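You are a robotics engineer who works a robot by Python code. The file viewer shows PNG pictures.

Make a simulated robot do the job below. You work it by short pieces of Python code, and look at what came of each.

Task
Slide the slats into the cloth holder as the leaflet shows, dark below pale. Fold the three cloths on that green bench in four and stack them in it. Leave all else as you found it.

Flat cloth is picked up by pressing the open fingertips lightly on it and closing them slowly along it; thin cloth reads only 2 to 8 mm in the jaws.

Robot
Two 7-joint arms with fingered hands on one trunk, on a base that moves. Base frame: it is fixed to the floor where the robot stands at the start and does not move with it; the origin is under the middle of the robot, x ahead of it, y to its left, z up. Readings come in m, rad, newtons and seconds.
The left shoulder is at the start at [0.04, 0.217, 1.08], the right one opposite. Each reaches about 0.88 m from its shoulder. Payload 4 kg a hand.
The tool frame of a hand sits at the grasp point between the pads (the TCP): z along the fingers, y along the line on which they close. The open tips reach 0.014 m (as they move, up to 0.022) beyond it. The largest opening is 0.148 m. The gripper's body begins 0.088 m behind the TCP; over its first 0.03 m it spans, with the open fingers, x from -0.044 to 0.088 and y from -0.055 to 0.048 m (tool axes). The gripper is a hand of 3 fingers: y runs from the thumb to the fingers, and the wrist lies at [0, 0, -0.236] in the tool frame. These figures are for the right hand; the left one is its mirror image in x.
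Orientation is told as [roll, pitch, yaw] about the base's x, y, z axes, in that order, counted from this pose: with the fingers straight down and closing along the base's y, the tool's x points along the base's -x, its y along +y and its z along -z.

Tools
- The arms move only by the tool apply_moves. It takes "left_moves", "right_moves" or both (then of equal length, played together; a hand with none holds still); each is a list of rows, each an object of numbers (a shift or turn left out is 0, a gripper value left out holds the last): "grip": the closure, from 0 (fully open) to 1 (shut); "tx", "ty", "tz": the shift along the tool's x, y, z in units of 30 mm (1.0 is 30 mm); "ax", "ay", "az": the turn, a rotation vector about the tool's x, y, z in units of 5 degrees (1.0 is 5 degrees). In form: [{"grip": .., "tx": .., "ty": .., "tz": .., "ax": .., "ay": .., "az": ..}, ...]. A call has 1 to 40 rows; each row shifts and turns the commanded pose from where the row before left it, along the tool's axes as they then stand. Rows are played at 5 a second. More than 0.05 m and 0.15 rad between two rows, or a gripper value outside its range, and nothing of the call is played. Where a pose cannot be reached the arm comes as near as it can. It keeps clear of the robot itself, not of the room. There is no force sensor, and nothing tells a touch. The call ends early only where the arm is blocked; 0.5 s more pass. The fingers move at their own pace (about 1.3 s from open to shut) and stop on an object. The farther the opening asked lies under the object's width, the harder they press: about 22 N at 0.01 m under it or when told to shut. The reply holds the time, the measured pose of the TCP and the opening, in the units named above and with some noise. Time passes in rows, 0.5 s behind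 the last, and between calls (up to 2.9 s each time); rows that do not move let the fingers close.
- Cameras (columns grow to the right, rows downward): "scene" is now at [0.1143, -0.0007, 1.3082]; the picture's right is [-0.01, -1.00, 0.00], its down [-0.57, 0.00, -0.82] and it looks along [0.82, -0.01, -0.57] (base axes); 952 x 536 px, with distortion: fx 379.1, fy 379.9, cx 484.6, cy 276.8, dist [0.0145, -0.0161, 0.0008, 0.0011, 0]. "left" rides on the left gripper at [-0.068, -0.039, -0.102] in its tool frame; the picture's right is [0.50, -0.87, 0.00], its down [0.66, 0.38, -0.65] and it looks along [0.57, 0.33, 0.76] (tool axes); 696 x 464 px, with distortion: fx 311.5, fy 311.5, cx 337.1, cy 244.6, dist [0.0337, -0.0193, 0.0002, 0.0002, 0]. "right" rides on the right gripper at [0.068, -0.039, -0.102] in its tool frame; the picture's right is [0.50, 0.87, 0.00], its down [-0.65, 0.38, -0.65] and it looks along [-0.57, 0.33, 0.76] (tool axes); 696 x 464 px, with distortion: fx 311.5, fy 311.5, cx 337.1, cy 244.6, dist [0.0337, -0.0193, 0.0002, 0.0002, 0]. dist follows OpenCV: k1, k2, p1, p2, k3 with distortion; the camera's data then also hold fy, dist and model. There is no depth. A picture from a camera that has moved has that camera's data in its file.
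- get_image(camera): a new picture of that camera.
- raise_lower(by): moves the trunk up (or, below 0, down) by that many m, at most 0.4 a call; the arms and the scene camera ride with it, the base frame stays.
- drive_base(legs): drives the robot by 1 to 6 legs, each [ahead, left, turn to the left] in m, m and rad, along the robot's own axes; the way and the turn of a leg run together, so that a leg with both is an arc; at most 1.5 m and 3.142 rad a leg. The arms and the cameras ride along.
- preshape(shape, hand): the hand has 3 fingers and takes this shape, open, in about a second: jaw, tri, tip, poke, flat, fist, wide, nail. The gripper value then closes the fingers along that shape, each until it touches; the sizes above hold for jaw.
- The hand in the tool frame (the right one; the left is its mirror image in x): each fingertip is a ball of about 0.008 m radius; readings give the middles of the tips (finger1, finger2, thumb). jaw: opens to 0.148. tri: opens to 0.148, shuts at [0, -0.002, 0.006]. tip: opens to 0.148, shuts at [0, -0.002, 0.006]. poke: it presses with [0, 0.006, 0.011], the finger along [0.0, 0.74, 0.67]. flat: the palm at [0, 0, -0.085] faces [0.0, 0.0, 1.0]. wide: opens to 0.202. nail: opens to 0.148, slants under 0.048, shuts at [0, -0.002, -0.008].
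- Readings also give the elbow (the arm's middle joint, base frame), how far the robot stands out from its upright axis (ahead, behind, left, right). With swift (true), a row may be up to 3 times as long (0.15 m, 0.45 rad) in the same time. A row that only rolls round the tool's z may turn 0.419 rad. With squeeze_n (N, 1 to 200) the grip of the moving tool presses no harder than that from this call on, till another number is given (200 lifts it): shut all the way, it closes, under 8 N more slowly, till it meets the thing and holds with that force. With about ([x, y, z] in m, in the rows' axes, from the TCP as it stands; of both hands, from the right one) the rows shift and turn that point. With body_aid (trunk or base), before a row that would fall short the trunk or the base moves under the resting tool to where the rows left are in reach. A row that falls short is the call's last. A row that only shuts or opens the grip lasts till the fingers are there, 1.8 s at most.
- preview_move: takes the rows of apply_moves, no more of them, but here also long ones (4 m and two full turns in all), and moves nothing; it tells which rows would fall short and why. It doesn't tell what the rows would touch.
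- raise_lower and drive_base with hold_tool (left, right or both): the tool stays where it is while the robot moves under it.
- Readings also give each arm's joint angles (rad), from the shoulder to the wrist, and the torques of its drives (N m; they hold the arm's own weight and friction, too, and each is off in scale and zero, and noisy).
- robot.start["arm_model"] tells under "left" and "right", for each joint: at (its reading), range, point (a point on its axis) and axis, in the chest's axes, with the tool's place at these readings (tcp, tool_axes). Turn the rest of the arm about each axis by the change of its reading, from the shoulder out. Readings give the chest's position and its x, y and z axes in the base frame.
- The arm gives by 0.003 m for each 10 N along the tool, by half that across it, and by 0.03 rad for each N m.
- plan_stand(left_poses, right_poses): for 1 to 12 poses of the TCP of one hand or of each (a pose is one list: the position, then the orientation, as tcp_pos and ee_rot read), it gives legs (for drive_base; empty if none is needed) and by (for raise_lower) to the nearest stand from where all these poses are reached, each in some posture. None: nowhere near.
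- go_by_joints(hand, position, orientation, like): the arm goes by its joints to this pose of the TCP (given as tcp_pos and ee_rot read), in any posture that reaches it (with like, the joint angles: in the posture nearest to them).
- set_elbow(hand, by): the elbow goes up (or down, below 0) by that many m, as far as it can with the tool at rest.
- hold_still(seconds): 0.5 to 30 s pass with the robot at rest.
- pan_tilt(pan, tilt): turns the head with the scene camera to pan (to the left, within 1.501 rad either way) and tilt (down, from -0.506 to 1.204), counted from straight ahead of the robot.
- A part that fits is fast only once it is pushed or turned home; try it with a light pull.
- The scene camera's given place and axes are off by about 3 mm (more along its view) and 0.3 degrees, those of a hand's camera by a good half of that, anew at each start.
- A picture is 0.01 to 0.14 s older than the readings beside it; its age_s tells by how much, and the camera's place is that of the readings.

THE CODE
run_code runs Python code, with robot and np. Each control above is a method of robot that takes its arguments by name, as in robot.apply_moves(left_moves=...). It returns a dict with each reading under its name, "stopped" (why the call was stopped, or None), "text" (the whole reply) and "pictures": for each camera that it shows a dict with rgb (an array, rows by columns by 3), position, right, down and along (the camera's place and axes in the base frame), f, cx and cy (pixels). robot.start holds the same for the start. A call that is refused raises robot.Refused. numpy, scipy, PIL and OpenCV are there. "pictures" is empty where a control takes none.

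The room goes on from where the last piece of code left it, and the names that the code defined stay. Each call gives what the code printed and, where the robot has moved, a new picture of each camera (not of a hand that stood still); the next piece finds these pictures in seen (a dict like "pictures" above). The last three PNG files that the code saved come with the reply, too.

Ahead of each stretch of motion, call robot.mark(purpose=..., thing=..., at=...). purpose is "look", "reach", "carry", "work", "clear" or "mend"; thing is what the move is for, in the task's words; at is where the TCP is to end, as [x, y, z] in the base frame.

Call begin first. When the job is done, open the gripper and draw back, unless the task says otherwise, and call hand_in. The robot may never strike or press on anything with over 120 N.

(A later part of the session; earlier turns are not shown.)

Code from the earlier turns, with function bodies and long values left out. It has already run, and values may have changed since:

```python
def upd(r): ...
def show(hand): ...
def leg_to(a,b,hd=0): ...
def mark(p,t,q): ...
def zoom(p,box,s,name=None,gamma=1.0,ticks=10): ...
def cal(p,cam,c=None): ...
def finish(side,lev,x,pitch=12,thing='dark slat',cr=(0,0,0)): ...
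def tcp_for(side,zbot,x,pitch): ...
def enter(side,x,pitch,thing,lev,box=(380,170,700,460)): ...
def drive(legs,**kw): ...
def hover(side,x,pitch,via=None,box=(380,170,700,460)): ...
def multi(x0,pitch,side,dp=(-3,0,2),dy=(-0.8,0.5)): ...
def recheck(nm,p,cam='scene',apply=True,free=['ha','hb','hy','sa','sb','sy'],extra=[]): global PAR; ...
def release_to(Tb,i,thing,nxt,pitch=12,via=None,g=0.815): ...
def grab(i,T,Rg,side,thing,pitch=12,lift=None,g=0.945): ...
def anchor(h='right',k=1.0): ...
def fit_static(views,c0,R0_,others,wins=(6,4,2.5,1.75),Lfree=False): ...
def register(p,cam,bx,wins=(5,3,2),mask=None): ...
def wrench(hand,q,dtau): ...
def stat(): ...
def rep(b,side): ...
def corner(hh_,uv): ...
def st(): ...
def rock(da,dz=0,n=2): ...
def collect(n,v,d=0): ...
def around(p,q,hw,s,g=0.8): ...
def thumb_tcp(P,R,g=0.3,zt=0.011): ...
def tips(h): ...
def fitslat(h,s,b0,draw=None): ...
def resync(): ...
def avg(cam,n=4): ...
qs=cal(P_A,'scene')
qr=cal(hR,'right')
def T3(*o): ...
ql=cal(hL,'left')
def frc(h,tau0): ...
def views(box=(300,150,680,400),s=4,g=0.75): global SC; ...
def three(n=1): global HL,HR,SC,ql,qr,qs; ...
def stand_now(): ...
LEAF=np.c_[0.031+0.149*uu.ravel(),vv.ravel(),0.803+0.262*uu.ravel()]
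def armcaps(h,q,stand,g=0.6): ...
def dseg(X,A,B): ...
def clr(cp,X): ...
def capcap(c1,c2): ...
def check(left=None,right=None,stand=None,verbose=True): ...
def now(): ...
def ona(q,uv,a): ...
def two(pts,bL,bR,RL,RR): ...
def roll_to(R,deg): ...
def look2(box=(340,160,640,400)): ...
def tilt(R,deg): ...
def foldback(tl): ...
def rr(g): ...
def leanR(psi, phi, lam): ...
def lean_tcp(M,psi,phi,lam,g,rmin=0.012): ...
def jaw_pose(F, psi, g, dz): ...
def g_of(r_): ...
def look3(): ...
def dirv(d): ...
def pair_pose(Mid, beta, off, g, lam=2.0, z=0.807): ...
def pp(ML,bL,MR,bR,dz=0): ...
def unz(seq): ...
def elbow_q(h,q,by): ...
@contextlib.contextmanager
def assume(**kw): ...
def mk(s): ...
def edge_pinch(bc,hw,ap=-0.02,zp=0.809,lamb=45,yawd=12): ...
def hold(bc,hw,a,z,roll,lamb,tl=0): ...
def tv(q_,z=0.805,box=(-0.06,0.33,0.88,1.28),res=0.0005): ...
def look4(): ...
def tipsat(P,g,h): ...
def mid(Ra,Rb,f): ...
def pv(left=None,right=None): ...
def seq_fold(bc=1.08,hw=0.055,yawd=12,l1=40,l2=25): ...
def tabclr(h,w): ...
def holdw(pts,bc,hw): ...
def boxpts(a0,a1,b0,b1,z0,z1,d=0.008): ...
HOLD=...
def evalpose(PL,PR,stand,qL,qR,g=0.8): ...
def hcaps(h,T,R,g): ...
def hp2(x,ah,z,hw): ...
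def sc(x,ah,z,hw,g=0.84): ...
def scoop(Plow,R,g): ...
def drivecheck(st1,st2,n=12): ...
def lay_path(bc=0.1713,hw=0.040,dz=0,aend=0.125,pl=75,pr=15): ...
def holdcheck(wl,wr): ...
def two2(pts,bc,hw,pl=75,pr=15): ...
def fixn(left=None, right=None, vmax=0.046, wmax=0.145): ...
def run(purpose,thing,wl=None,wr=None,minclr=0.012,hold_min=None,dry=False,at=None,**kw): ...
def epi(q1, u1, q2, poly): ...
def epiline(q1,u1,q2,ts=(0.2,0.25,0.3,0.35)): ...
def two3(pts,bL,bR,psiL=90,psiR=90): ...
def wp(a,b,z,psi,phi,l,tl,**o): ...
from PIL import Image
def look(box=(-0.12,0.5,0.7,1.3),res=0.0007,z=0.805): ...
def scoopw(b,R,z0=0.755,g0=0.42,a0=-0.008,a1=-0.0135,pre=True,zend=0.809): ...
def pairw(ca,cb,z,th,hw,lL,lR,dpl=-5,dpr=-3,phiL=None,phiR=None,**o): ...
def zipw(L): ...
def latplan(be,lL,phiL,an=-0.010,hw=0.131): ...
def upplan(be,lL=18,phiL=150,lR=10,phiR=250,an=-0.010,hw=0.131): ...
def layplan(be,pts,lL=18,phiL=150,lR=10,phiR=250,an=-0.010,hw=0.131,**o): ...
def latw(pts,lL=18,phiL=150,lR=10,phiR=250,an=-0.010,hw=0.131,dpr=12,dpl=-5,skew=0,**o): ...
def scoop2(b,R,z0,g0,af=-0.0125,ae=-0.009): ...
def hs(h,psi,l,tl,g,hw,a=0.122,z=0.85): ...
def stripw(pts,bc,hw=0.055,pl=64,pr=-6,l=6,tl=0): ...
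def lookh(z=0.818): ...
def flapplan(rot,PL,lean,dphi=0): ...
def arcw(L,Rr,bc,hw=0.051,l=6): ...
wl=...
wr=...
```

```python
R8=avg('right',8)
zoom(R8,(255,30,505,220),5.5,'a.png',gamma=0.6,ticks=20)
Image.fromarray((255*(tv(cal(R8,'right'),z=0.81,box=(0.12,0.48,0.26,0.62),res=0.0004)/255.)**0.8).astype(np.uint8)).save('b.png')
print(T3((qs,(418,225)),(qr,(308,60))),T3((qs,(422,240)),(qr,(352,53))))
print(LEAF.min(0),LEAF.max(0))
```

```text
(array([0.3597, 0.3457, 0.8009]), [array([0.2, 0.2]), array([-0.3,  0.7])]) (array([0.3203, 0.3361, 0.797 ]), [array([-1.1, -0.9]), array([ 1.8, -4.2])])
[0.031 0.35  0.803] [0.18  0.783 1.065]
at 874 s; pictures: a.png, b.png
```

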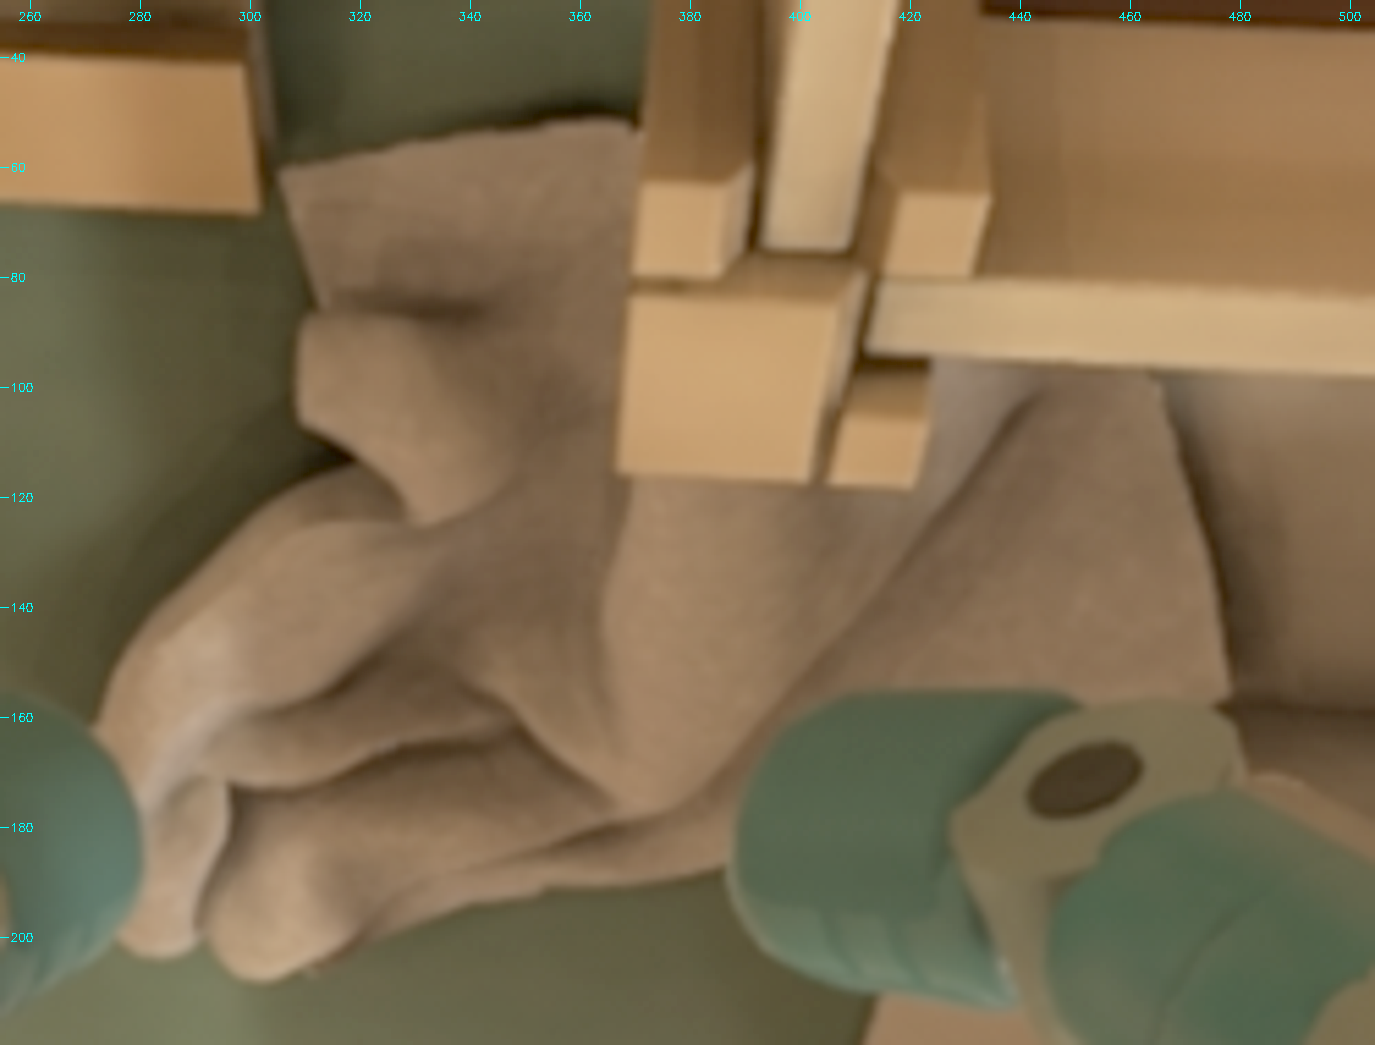

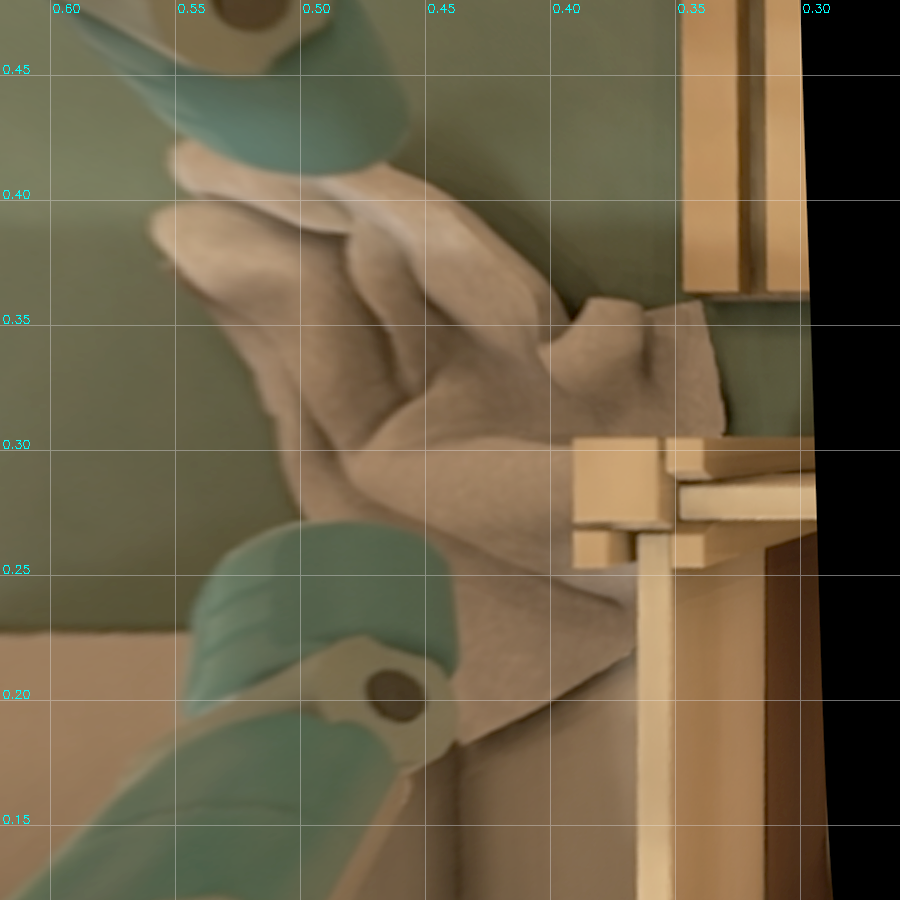

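```python
qr1=cal(R8,'right');qs1=qs
s=stand_now();print(drivecheck(s,(-0.305,0.33,s[2],0)))
mark('reach','grey cloth',(0.35,0.44,1.0))
drive([leg_to(-0.312,0.33,0)]);three(4);print(stand_now());show('right')
R8=avg('right',8);qr2=cal(R8,'right')
Image.fromarray((255*(tv(qr2,z=0.81,box=(0.12,0.48,0.26,0.62),res=0.0004)/255.)**0.8).astype(np.uint8)).save('b.png')
```

```text
[0.091 0.623 0.073]
base [-0.3077  0.3305 -0.0013] -0.1
(np.float64(-0.30429948499006115), np.float64(0.3298655762045438), np.float64(1.2839), np.float64(-0.07188456834443138))
right [0.3488 0.433  1.001 ] [  6.05 -21.3   58.71] gap 0.05 q [ 1.43 -0.17 -1.41  0.49  2.01 -1.46 -1.6 ]
at 876 s; pictures: scene, right, left, b.png
```

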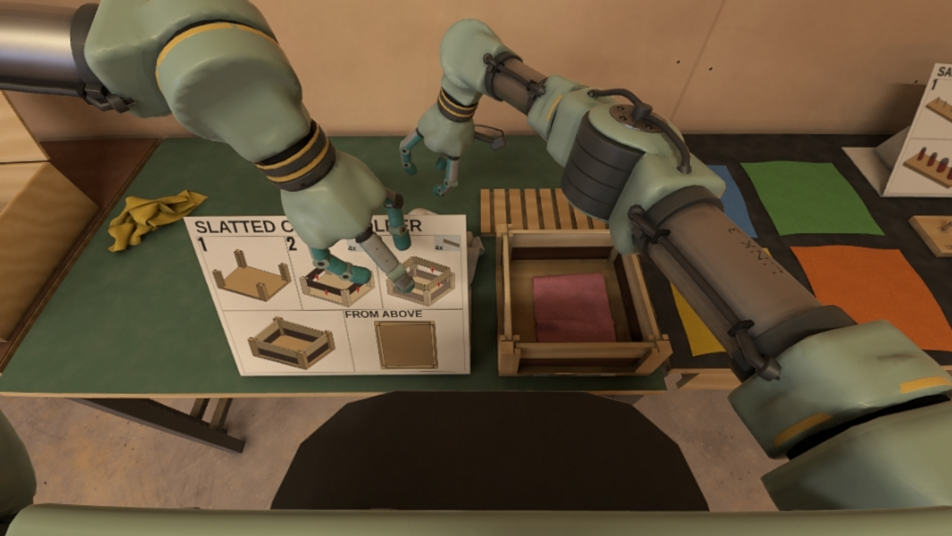

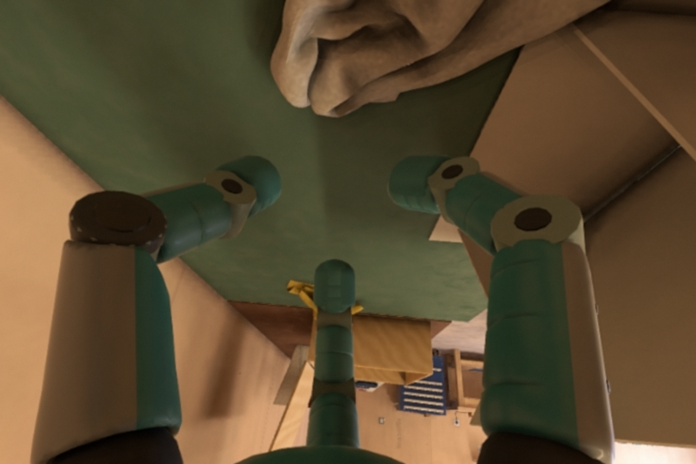

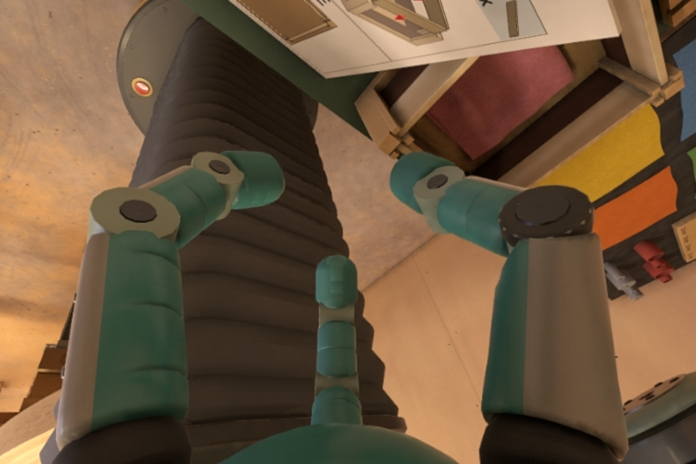

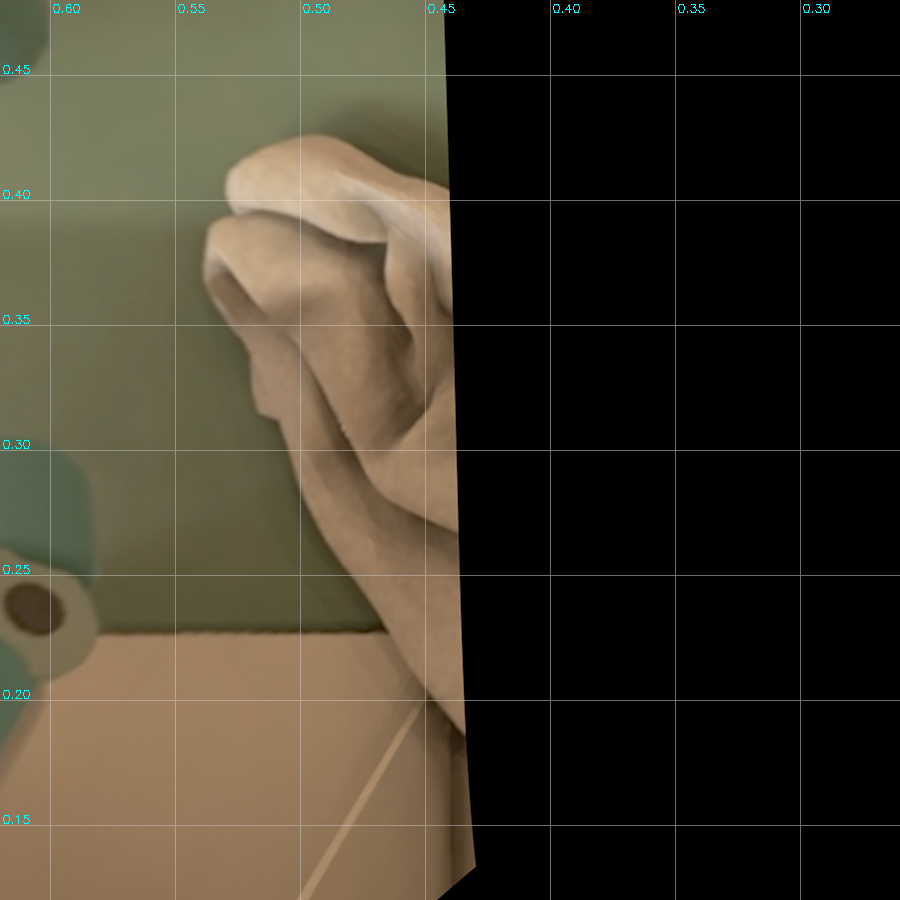

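```python
Rg=leanR(115,180,12)
wr=[((0.345,0.39,0.95),leanR(90,215,16),dict(n=4)),((0.338,0.368,0.885),Rg,dict(n=4,g=0.68))]
w2=wr+[((0.338,0.366,0.818),Rg,dict(n=3))]
fixn(None,w2);print(holdcheck([(None,None,dict(n=1))],w2)[1]);check(None,w2);print(pv(None,w2)[:200]);print(HOLD.min(0),HOLD.max(0))
```

```text
[0.108 0.093 0.078 0.064 0.051 0.038 0.026 0.016 0.01  0.002 0.001 0.   ]
12 rows; min {'L-tote': (0.624, 0), 'L-leaf': (0.103, 0), 'R-leaf': (0.002, 11), 'R-tote': (0.812, 0), 'L-R': (0.081, 10), 'ikL': (0.0, 0), 'ikR': (-0.012, 11), 'jmL': (0.197, 0), 'jmR': (0.062, 10)} q [ 2.06  0.75 -1.93  2.32 -1.65  1.25  0.76] [ 1.18 -0.22 -1.65  0.41  1.59 -1.23 -2.5 ]
right hand would fall short: row 12 (row 12: the arm is stretched; short by 0.023 m and 0.0 rad; the last pose is in reach with the trunk moved by -0.05 m; with body_aid the robot looks for a place fr
[0.028 0.032 0.86 ] [0.307 0.311 0.908]
at 876 s; pictures: scene
```

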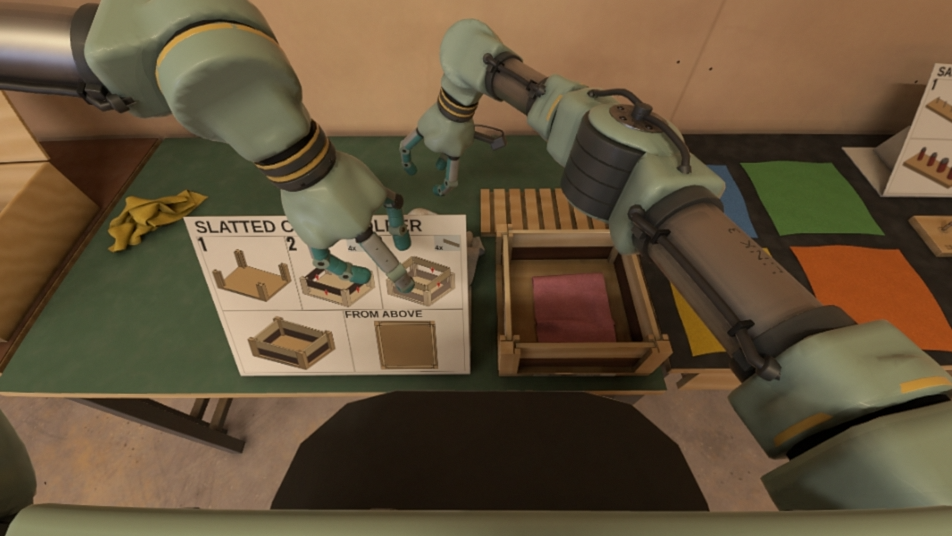

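```python
s=stand_now()
for hd in(15,25):
  for psi,phi,l in((115,180,4),(120,180,0),(115,300,6),(125,270,5)):
    Rg=leanR(psi,phi,l);w2=[((0.345,0.39,0.95),leanR(90,240,12),dict(n=4)),((0.34,0.368,0.885),Rg,dict(n=4,g=0.68)),((0.34,0.368,0.818),Rg,dict(n=3))]
    fixn(None,w2);o=check(None,w2,stand=(s[0],s[1],s[2],hd),verbose=False);print(hd,psi,phi,l,holdcheck([(None,None,dict(n=1))],w2)[1].min(),o.min(0).round(3))
```

```text
15 115 180 4 0.01 [ 0.615  0.138  0.04   0.814  0.238  0.    -0.     0.197  0.519]
15 120 180 0 0.016 [ 0.615  0.138  0.024  0.814  0.186  0.    -0.     0.197  0.162]
15 115 300 6 0.011 [ 0.615  0.138  0.032  0.814  0.189  0.    -0.003  0.197  0.098]
15 125 270 5 0.008 [ 0.615  0.138  0.052  0.814  0.234  0.    -0.     0.197  0.293]
25 115 180 4 0.01 [ 0.638  0.173  0.06   0.814  0.293  0.    -0.     0.197  0.846]
25 120 180 0 0.016 [ 0.638  0.173  0.066  0.814  0.293  0.    -0.     0.197  0.685]
25 115 300 6 0.011 [ 0.638  0.173  0.081  0.814  0.293  0.    -0.     0.197  0.66 ]
25 125 270 5 0.008 [ 0.638  0.173  0.077  0.814  0.293  0.    -0.     0.197  0.555]
at 876 s; pictures: none, as the robot has not moved
```

```python
mark('reach','grey cloth',(0.34,0.368,0.885))
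drive([[0,0,float(np.radians(25))]],hold_tool='right');show('right');print(stand_now())
Rg=leanR(120,180,0)
wr=[((0.345,0.39,0.95),leanR(90,240,12),dict(n=4)),((0.342,0.37,0.885),Rg,dict(n=4,g=0.68))]
print(run('reach','grey cloth',None,wr,hold_min=0.005))
R8=avg('right',8);qr3=cal(R8,'right')
Image.fromarray((255*(tv(qr3,z=0.805,box=(0.24,0.44,0.28,0.48),res=0.00025)/255.)**0.8).astype(np.uint8)).save('b.png')
```

```text
base [-0.3115  0.3293  0.4317] 24.7
right [0.3477 0.4337 1.0015] [  5.87 -21.35  58.75] gap 0.05 q [ 1.41  0.64 -1.48  1.35  1.89 -1.36 -1.1 ]
(np.float64(-0.3053312143305789), np.float64(0.33276825334262083), np.float64(1.2841), np.float64(24.73718796082021))
8 rows; min {'L-tote': (0.635, 0), 'L-leaf': (0.172, 0), 'R-leaf': (0.095, 7), 'R-tote': (0.814, 0), 'L-R': (0.293, 7), 'ikL': (0.0, 0), 'ikR': (-0.0, 1), 'jmL': (0.197, 0), 'jmR': (0.811, 7)} q [ 2.06  0.76 -1.94  2.32 -1.65  1.25  0.76] [ 1.27  0.47 -1.53  1.02  1.87 -1.61 -2.19]
holder [0.024]
right [0.3427 0.369  0.8844] [  0.02   0.16 119.98] gap 0.0471 q [ 1.26  0.49 -1.51  1.06  1.86 -1.63 -2.17]
   err mm [ 0.7 -1.  -0.6] deg [-0.15 -0.06 -0.02]
True
at 882 s; pictures: scene, right, left, b.png
```

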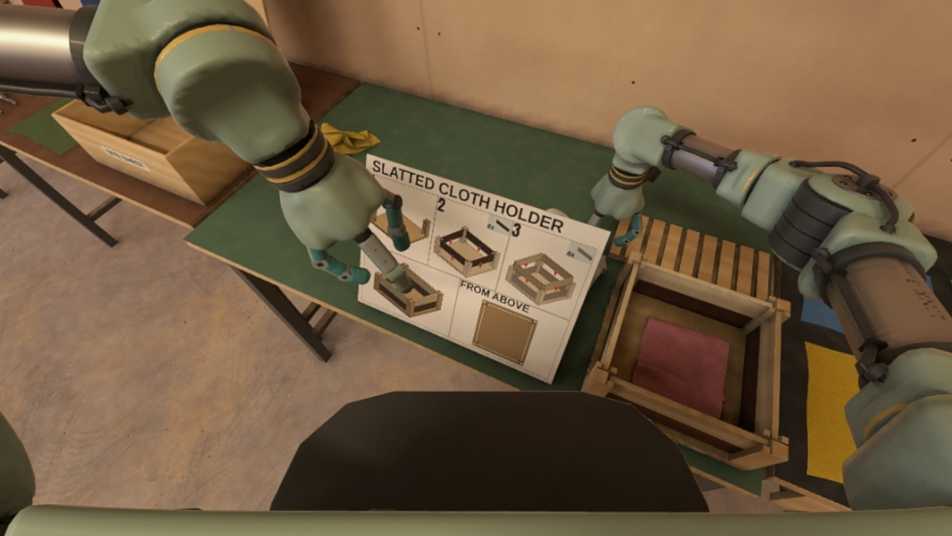

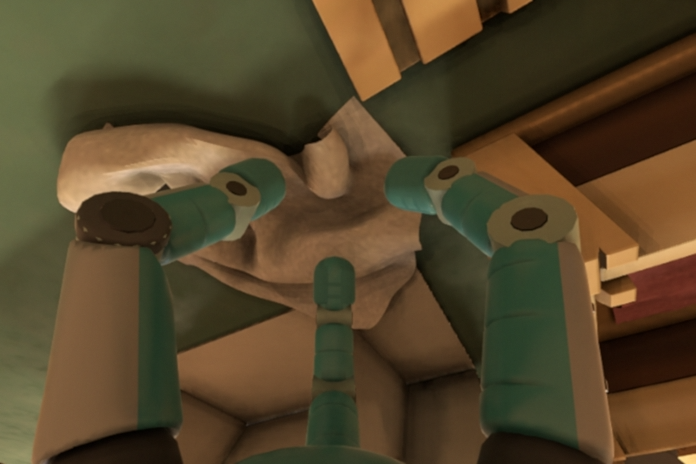

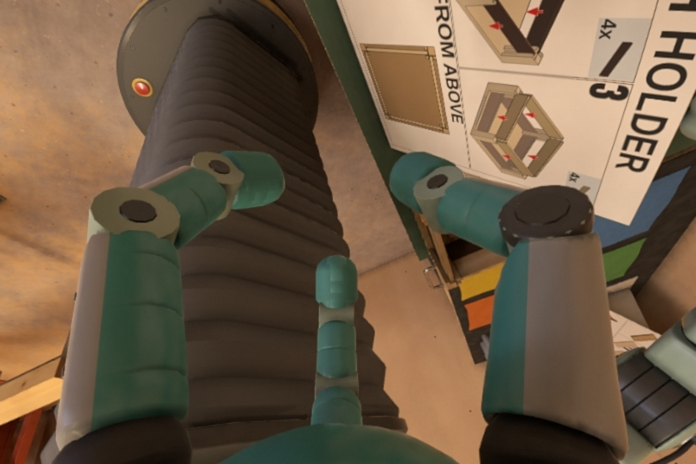

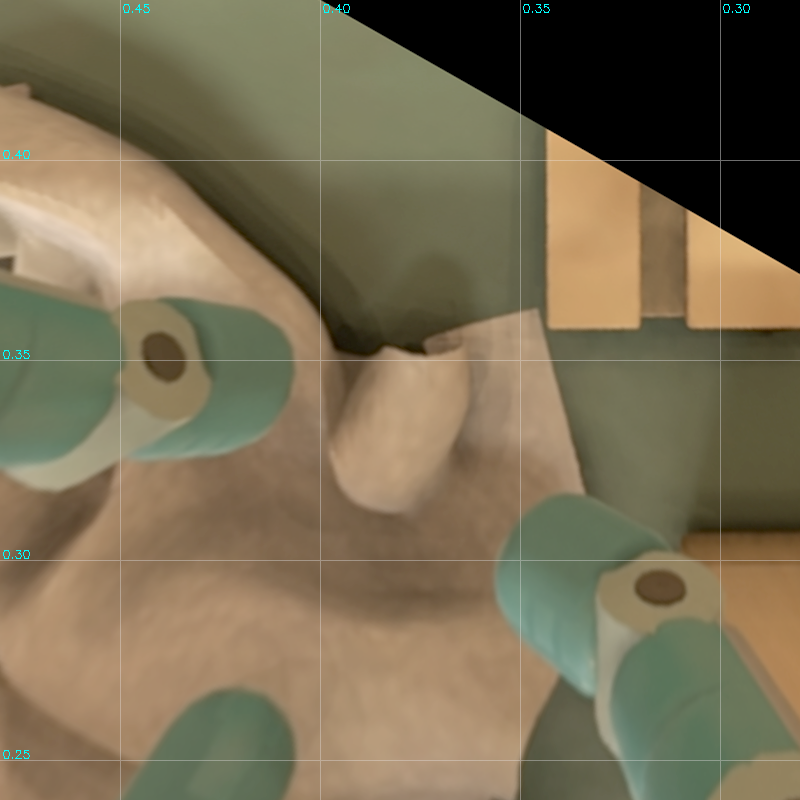

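```python
print(T3((qr3,(355,97)),(qr1,(306,61))))
for u in[(304,146),(318,142),(332,130)]: print(u,epi(qr3,u,qr1,[(314,86),(310,88),(309,104),(320,112),(330,125)]))
zoom(R8,(280,85,400,215),7,'a.png',gamma=0.6)
```

```text
(array([0.361 , 0.3456, 0.8017]), [array([ 0. , -0.2]), array([0.1, 0.1])])
(304, 146) (array([0.3557, 0.3816, 0.8142]), np.float64(0.1))
(318, 142) (array([0.357 , 0.3708, 0.8243]), np.float64(0.1))
(332, 130) (array([0.357 , 0.3623, 0.8186]), np.float64(0.1))
at 882 s; pictures: a.png
```

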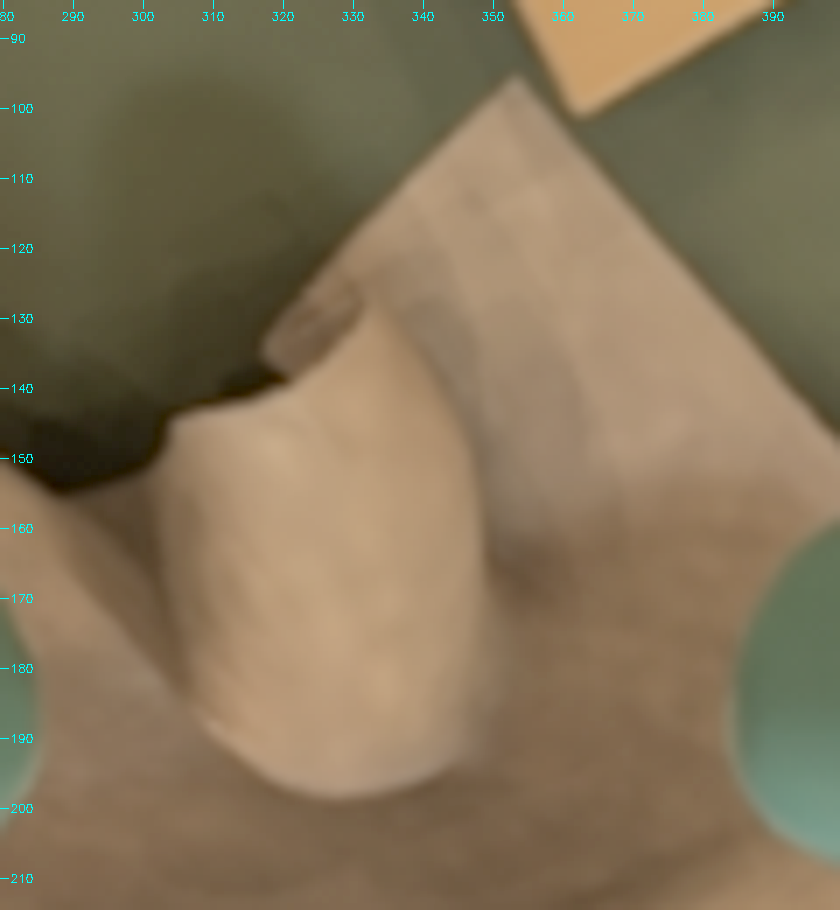

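```python
wr=[((0.342,0.375,0.845),Rg,dict(n=2,g=0.70)),((0.342,0.375,0.8185),Rg,dict(n=2)),((0.342,0.374,0.8185),Rg,dict(n=5,g=1.0)),(None,None,dict(n=1)),((0.345,0.385,0.88),Rg,dict(n=3))]
print(run('reach','grey cloth',None,wr,hold_min=0.005))
```

```text
13 rows; min {'L-tote': (0.635, 0), 'L-leaf': (0.173, 0), 'R-leaf': (0.061, 3), 'R-tote': (0.844, 12), 'L-R': (0.293, 8), 'ikL': (0.0, 0), 'ikR': (-0.0, 4), 'jmL': (0.195, 0), 'jmR': (0.658, 3)} q [ 2.06  0.76 -1.94  2.32 -1.65  1.25  0.76] [ 1.25  0.42 -1.5   0.94  1.86 -1.62 -2.21]
holder [0.021]
right [0.3466 0.3835 0.8792] [ -0.02   0.12 119.9 ] gap 0.0171 q [ 1.26  0.44 -1.52  0.99  1.86 -1.61 -2.19]
   err mm [ 1.6 -1.5 -0.8] deg [-0.1  -0.08 -0.1 ]
True
at 886 s; pictures: scene, right
```

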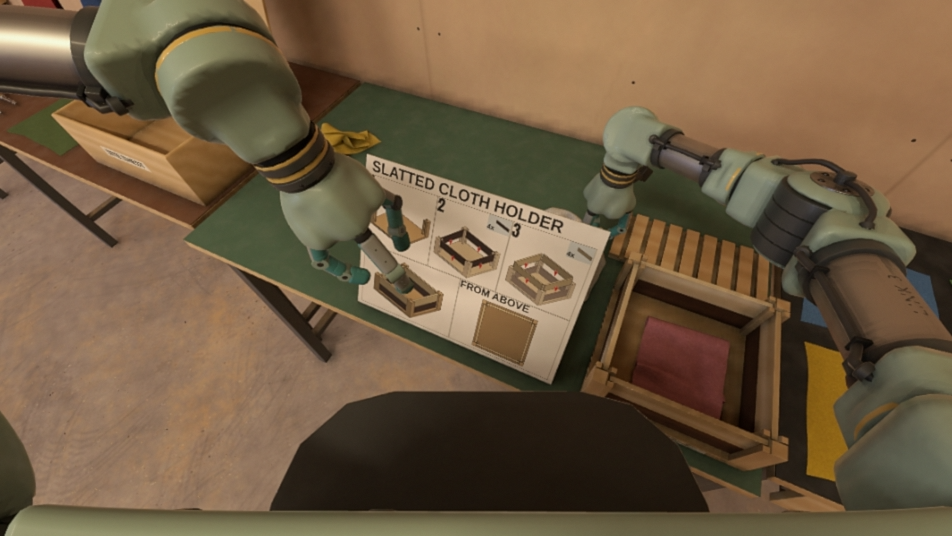

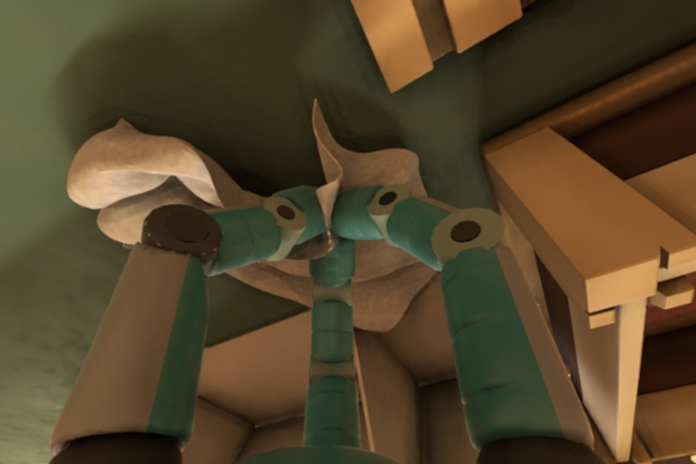

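```python
wr=[((0.35,0.43,1.02),leanR(110,220,8),dict(n=4)),((0.335,0.48,1.16),leanR(95,225,20),dict(n=4)),((0.315,0.51,1.285),leanR(85,235,30),dict(n=4))]
if run('carry','grey cloth',None,wr):
    s=stand_now();print(drivecheck(s,(-0.31,0.68,s[2],0)),drivecheck((-0.31,0.68,s[2],0),(-0.31,1.0,s[2],0)))
```

```text
12 rows; min {'L-tote': (0.636, 0), 'L-leaf': (0.174, 0), 'R-leaf': (0.104, 0), 'R-tote': (0.768, 11), 'L-R': (0.268, 8), 'ikL': (0.0, 0), 'ikR': (-0.0, 1), 'jmL': (0.195, 0), 'jmR': (0.76, 11)} q [ 2.06  0.76 -1.94  2.32 -1.65  1.25  0.76] [ 1.88  0.46 -1.44  1.34  2.1  -1.69 -1.19]
right [0.3141 0.5083 1.2847] [-15.79 -25.76  88.46] gap 0.017 q [ 1.9   0.47 -1.44  1.37  2.12 -1.7  -1.16]
   err mm [-0.9 -1.7 -0.3] deg [ 0.11  0.27 -0.1 ]
[0.108 0.429 0.324] [0.108 0.205 0.393]
at 892 s; pictures: scene, right
```

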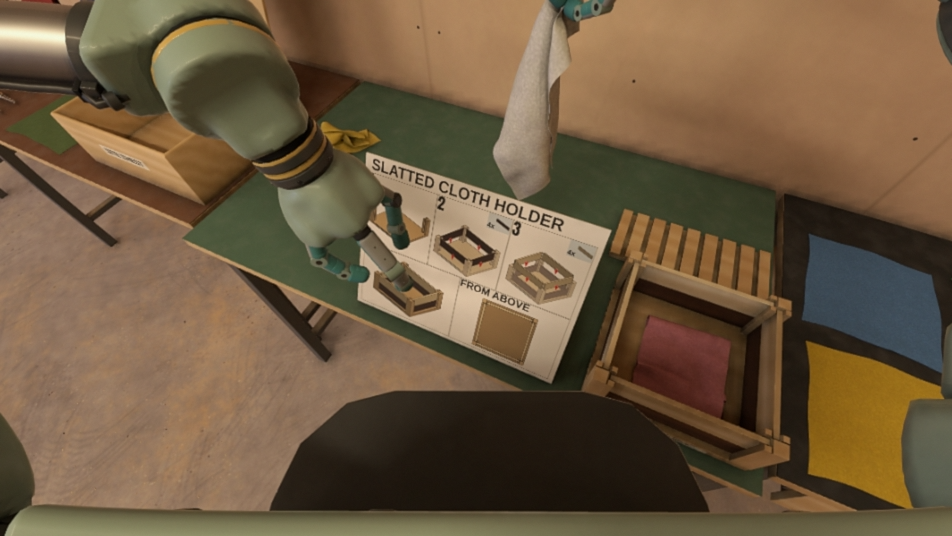

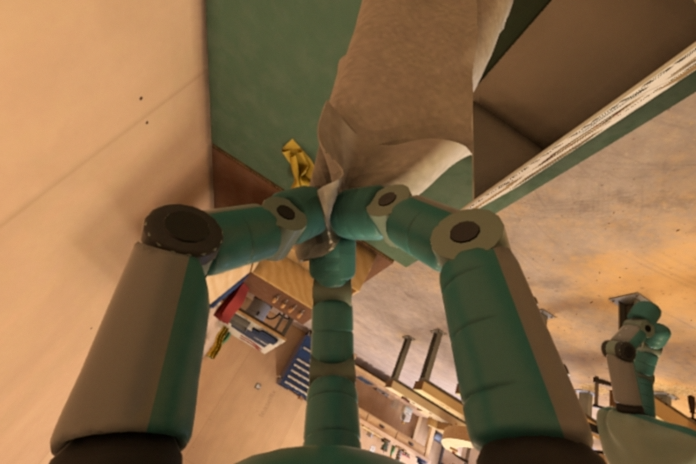

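```python
mark('carry','grey cloth',(0.23,0.96,1.285))
l1=leg_to(-0.32,0.68,0)
drive([l1,[0,0.31,0],[-0.08,0.06,0]]);three(3);print(stand_now());show('left');show('right')
zoom(SC,(440,0,640,220),4,'a.png',gamma=0.7,ticks=20)
```

```text
base [-0.4008  1.0507 -0.0003] -0.0
(np.float64(-0.3920646675635927), np.float64(1.0499904769876196), np.float64(1.2819), np.float64(-0.014588788831349005))
left [-0.0366  1.1709  1.1195] [-5.84 13.79 69.35] gap 0.0494 q [ 2.06  0.76 -1.93  2.31 -1.64  1.26  0.75]
right [0.243  0.9532 1.2845] [-15.91 -25.63  63.99] gap 0.017 q [ 1.9   0.47 -1.44  1.36  2.11 -1.7  -1.17]
at 901 s; pictures: scene, right, left, a.png
```

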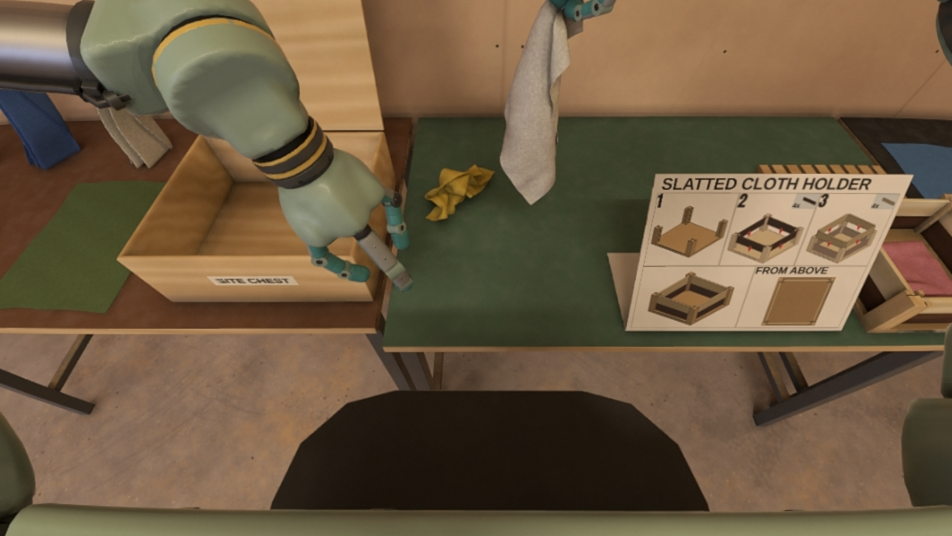

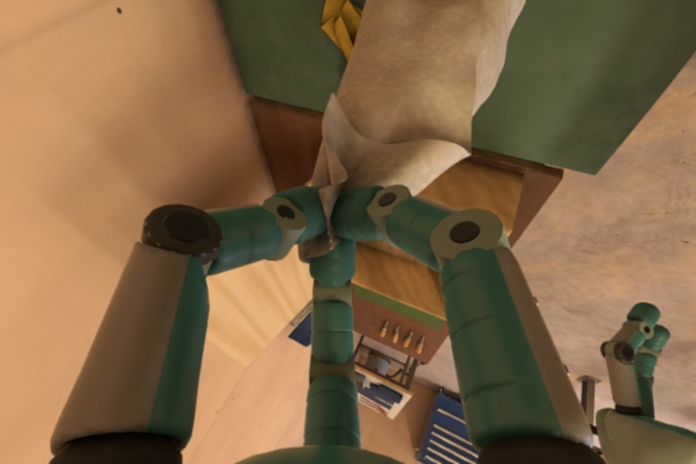

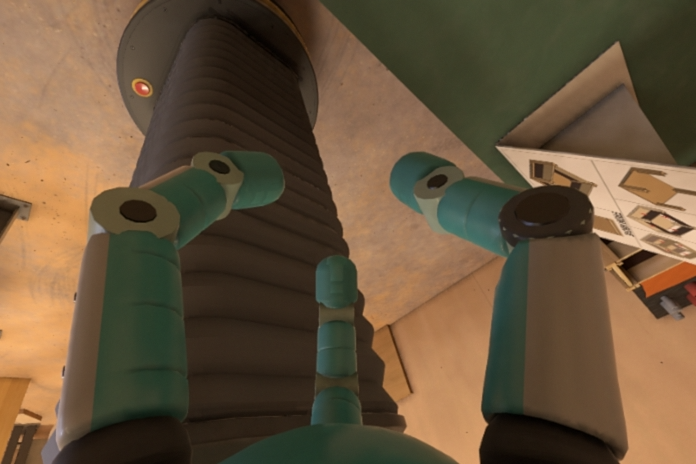

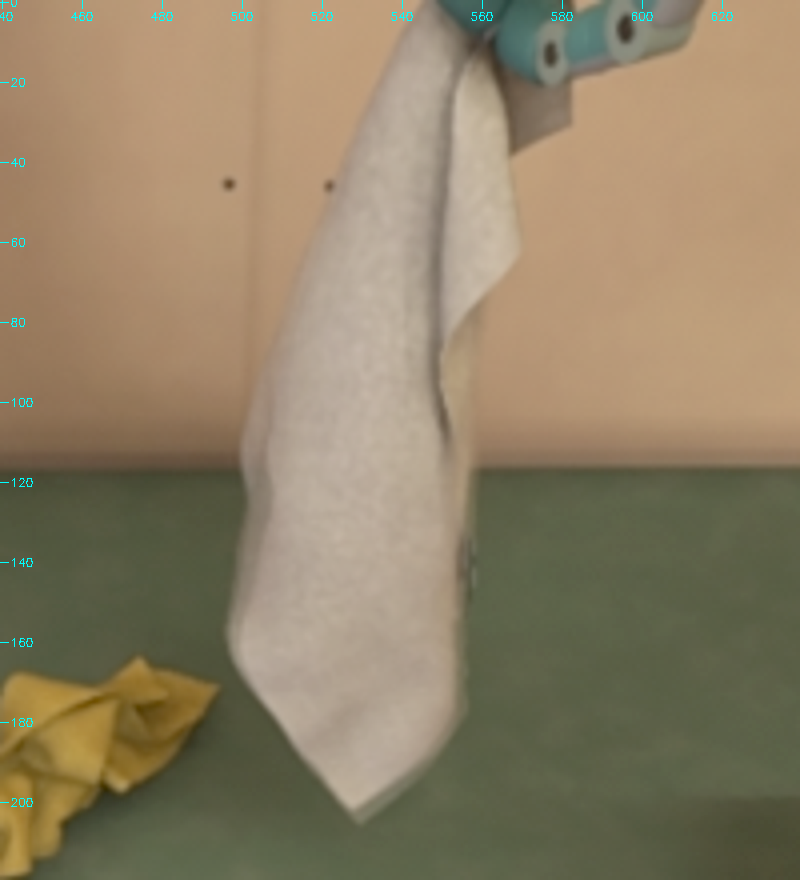

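```python
wr=[((0.18,0.95,1.30),leanR(100,235,22),dict(n=5)),((0.12,0.95,1.31),leanR(145,265,20),dict(n=5))]
wl=[((0.02,1.18,1.10),leanR(80,92,45),dict(n=5)),((0.08,1.16,1.07),leanR(90,95,72),dict(n=5,g=0.6))]
print(run('reach','grey cloth',wl,wr))
upd(robot.hold_still(seconds=2));three(4)
zoom(SC,(470,40,650,300),3.8,'a.png',gamma=0.7,ticks=20)
```

```text
11 rows; min {'L-tote': (0.063, 10), 'L-leaf': (0.366, 10), 'R-leaf': (0.254, 0), 'R-tote': (0.409, 0), 'L-R': (0.262, 10), 'ikL': (-0.0, 4), 'ikR': (-0.0, 0), 'jmL': (0.239, 0), 'jmR': (0.144, 10)} q [ 1.19  1.   -1.5   1.78 -0.72  0.78 -0.2 ] [ 1.85  0.5  -1.21  1.4   2.72 -2.23 -2.24]
left [0.0795 1.1592 1.0703] [-15.53  71.4   78.48] gap 0.0577 q [ 1.18  1.   -1.46  1.8  -0.75  0.78 -0.18]
   err mm [-0.5 -0.8  0.3] deg [-0.09 -0.15 -0.23]
right [0.12   0.9499 1.3094] [-17.3   -9.79 146.26] gap 0.0169 q [ 1.86  0.51 -1.19  1.43  2.73 -2.24 -2.22]
   err mm [ 0.  -0.1 -0.6] deg [-0.19  0.06 -0.23]
True
at 909 s; pictures: scene, right, left, a.png
```

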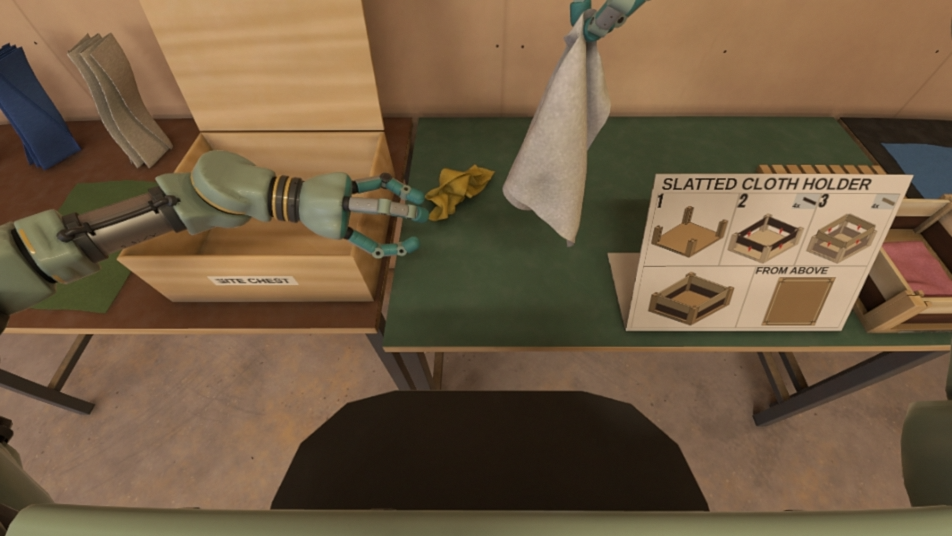

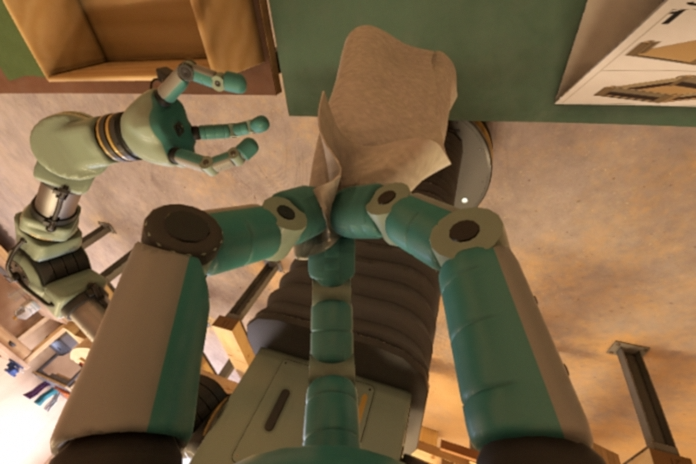

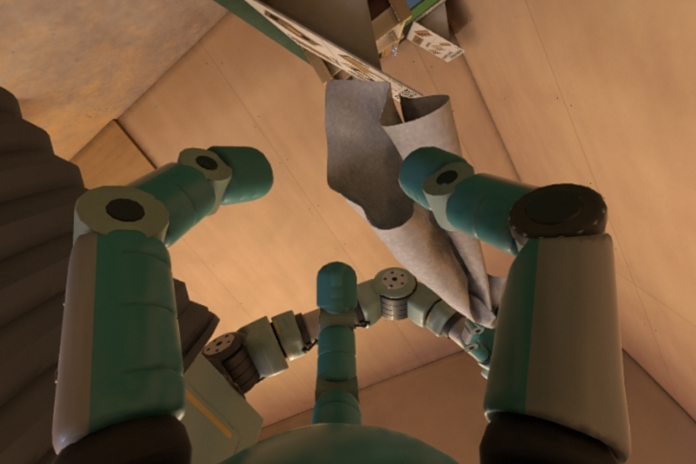

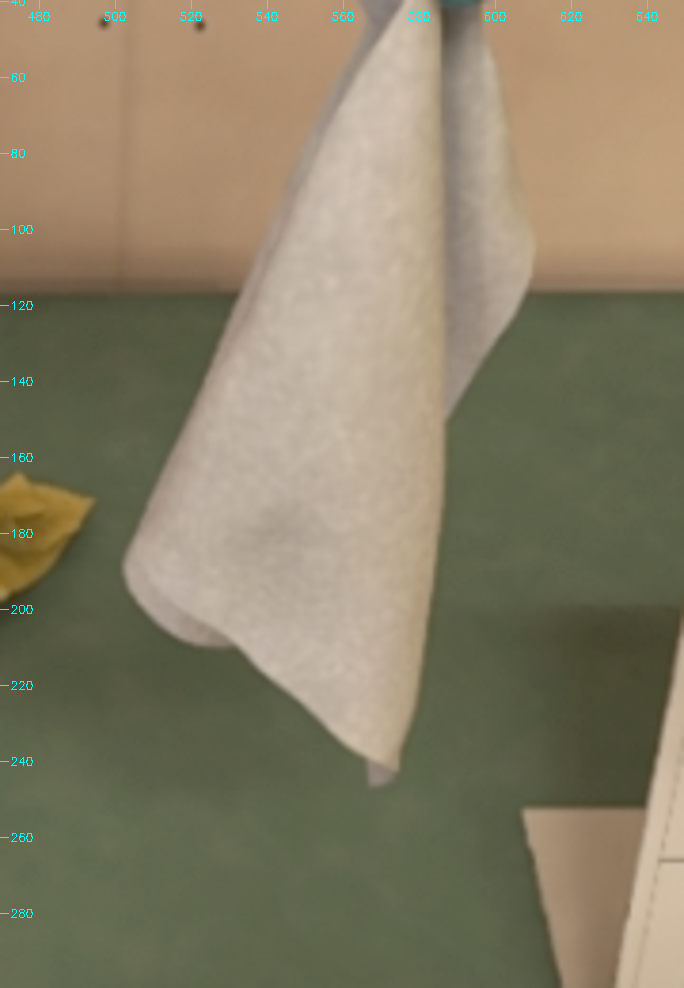

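```python
L8=avg('left',8)
zoom(L8,(305,60,525,340),4.2,'a.png',gamma=0.55,ticks=20)
```

```text
at 909 s; pictures: a.png
```

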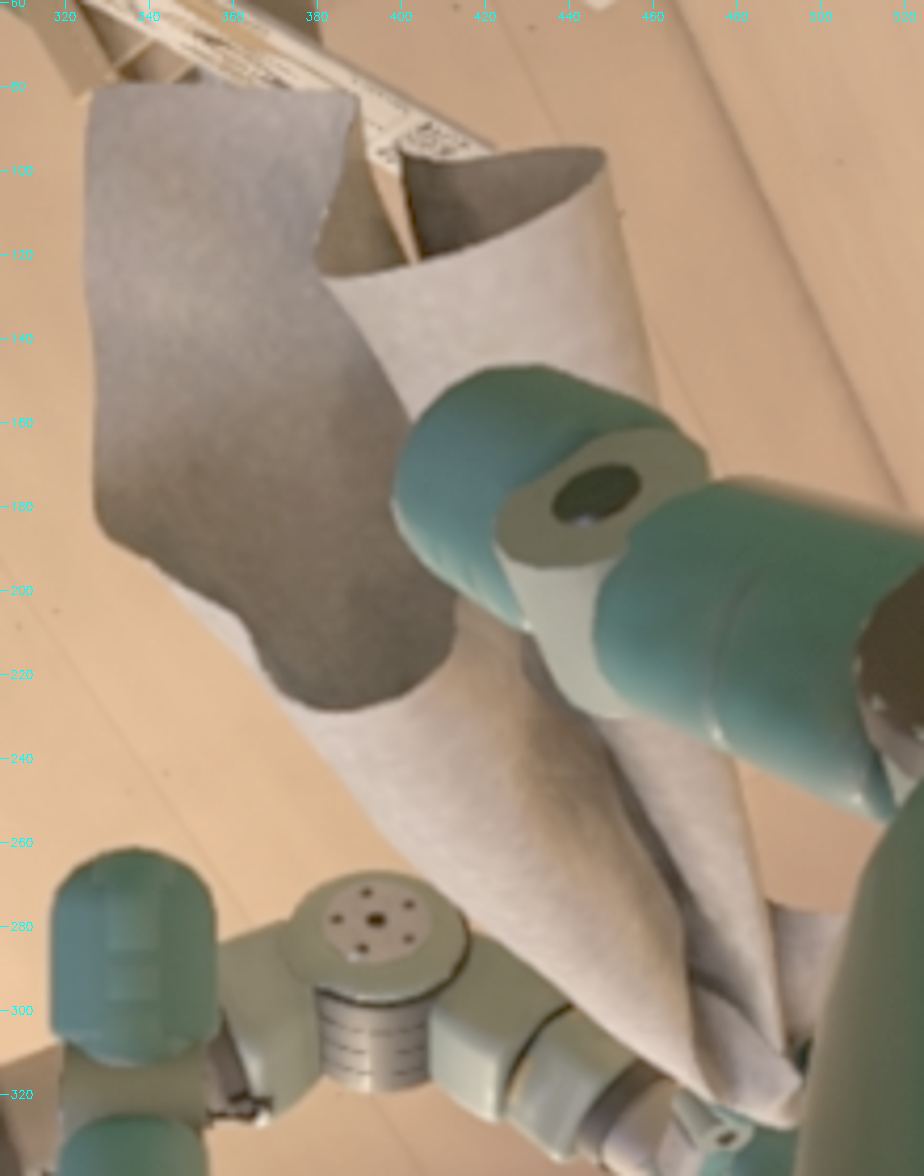

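```python
R8=avg('right',8);zoom(R8,(310,10,480,200),5,'a.png',gamma=0.6,ticks=20)
print('C',T3((ql,(326,80)),(qs,(568,246))))
for u in[(400,96),(447,97),(380,122),(388,82)]:
    print(u);epiline(ql,u,qr,ts=(0.25,0.29,0.33,0.37));epiline(ql,u,qs,ts=(0.29,0.33))
```

```text
C (array([0.0887, 0.9204, 0.9914]), [array([1.5, 0.2]), array([-0.2,  0.9])])
(400, 96)
   (400, 96) 0.25 [0.134 1.03  1.044] [349.4  62.6]
   (400, 96) 0.29 [0.137 0.99  1.044] [386.4  58.1]
   (400, 96) 0.33 [0.14  0.95  1.045] [427.3  53. ]
   (400, 96) 0.37 [0.143 0.91  1.045] [472.4  47.3]
   (400, 96) 0.29 [0.137 0.99  1.044] [526.4 202.3]
   (400, 96) 0.33 [0.14  0.95  1.045] [551.3 200.7]
(447, 97)
   (447, 97) 0.25 [0.16  1.034 1.062] [337.8  36. ]
   (447, 97) 0.29 [0.167 0.995 1.065] [376.4  24.7]
   (447, 97) 0.33 [0.174 0.956 1.069] [420.7  11.5]
   (447, 97) 0.37 [0.181 0.917 1.072] [472.   -3.6]
   (447, 97) 0.29 [0.167 0.995 1.065] [523.4 179.1]
   (447, 97) 0.33 [0.174 0.956 1.069] [548.  174.3]
(380, 122)
   (380, 122) 0.25 [0.114 1.029 1.051] [348.9  85.5]
   (380, 122) 0.29 [0.114 0.989 1.052] [384.8  85.8]
   (380, 122) 0.33 [0.113 0.95  1.054] [423.9  86.1]
   (380, 122) 0.37 [0.113 0.91  1.055] [466.8  86.3]
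   (380, 122) 0.29 [0.114 0.989 1.052] [528.2 209.5]
   (380, 122) 0.33 [0.113 0.95  1.054] [554.3 208.9]
(388, 82)
   (388, 82) 0.25 [0.131 1.03  1.031] [353.   63.1]
   (388, 82) 0.29 [0.134 0.99  1.03 ] [389.5  58.8]
   (388, 82) 0.33 [0.137 0.95  1.028] [429.2  54. ]
   (388, 82) 0.37 [0.139 0.91  1.027] [472.4  48.8]
   (388, 82) 0.29 [0.134 0.99  1.03 ] [525.7 210. ]
   (388, 82) 0.33 [0.137 0.95  1.028] [550.1 209.5]
at 909 s; pictures: a.png
```

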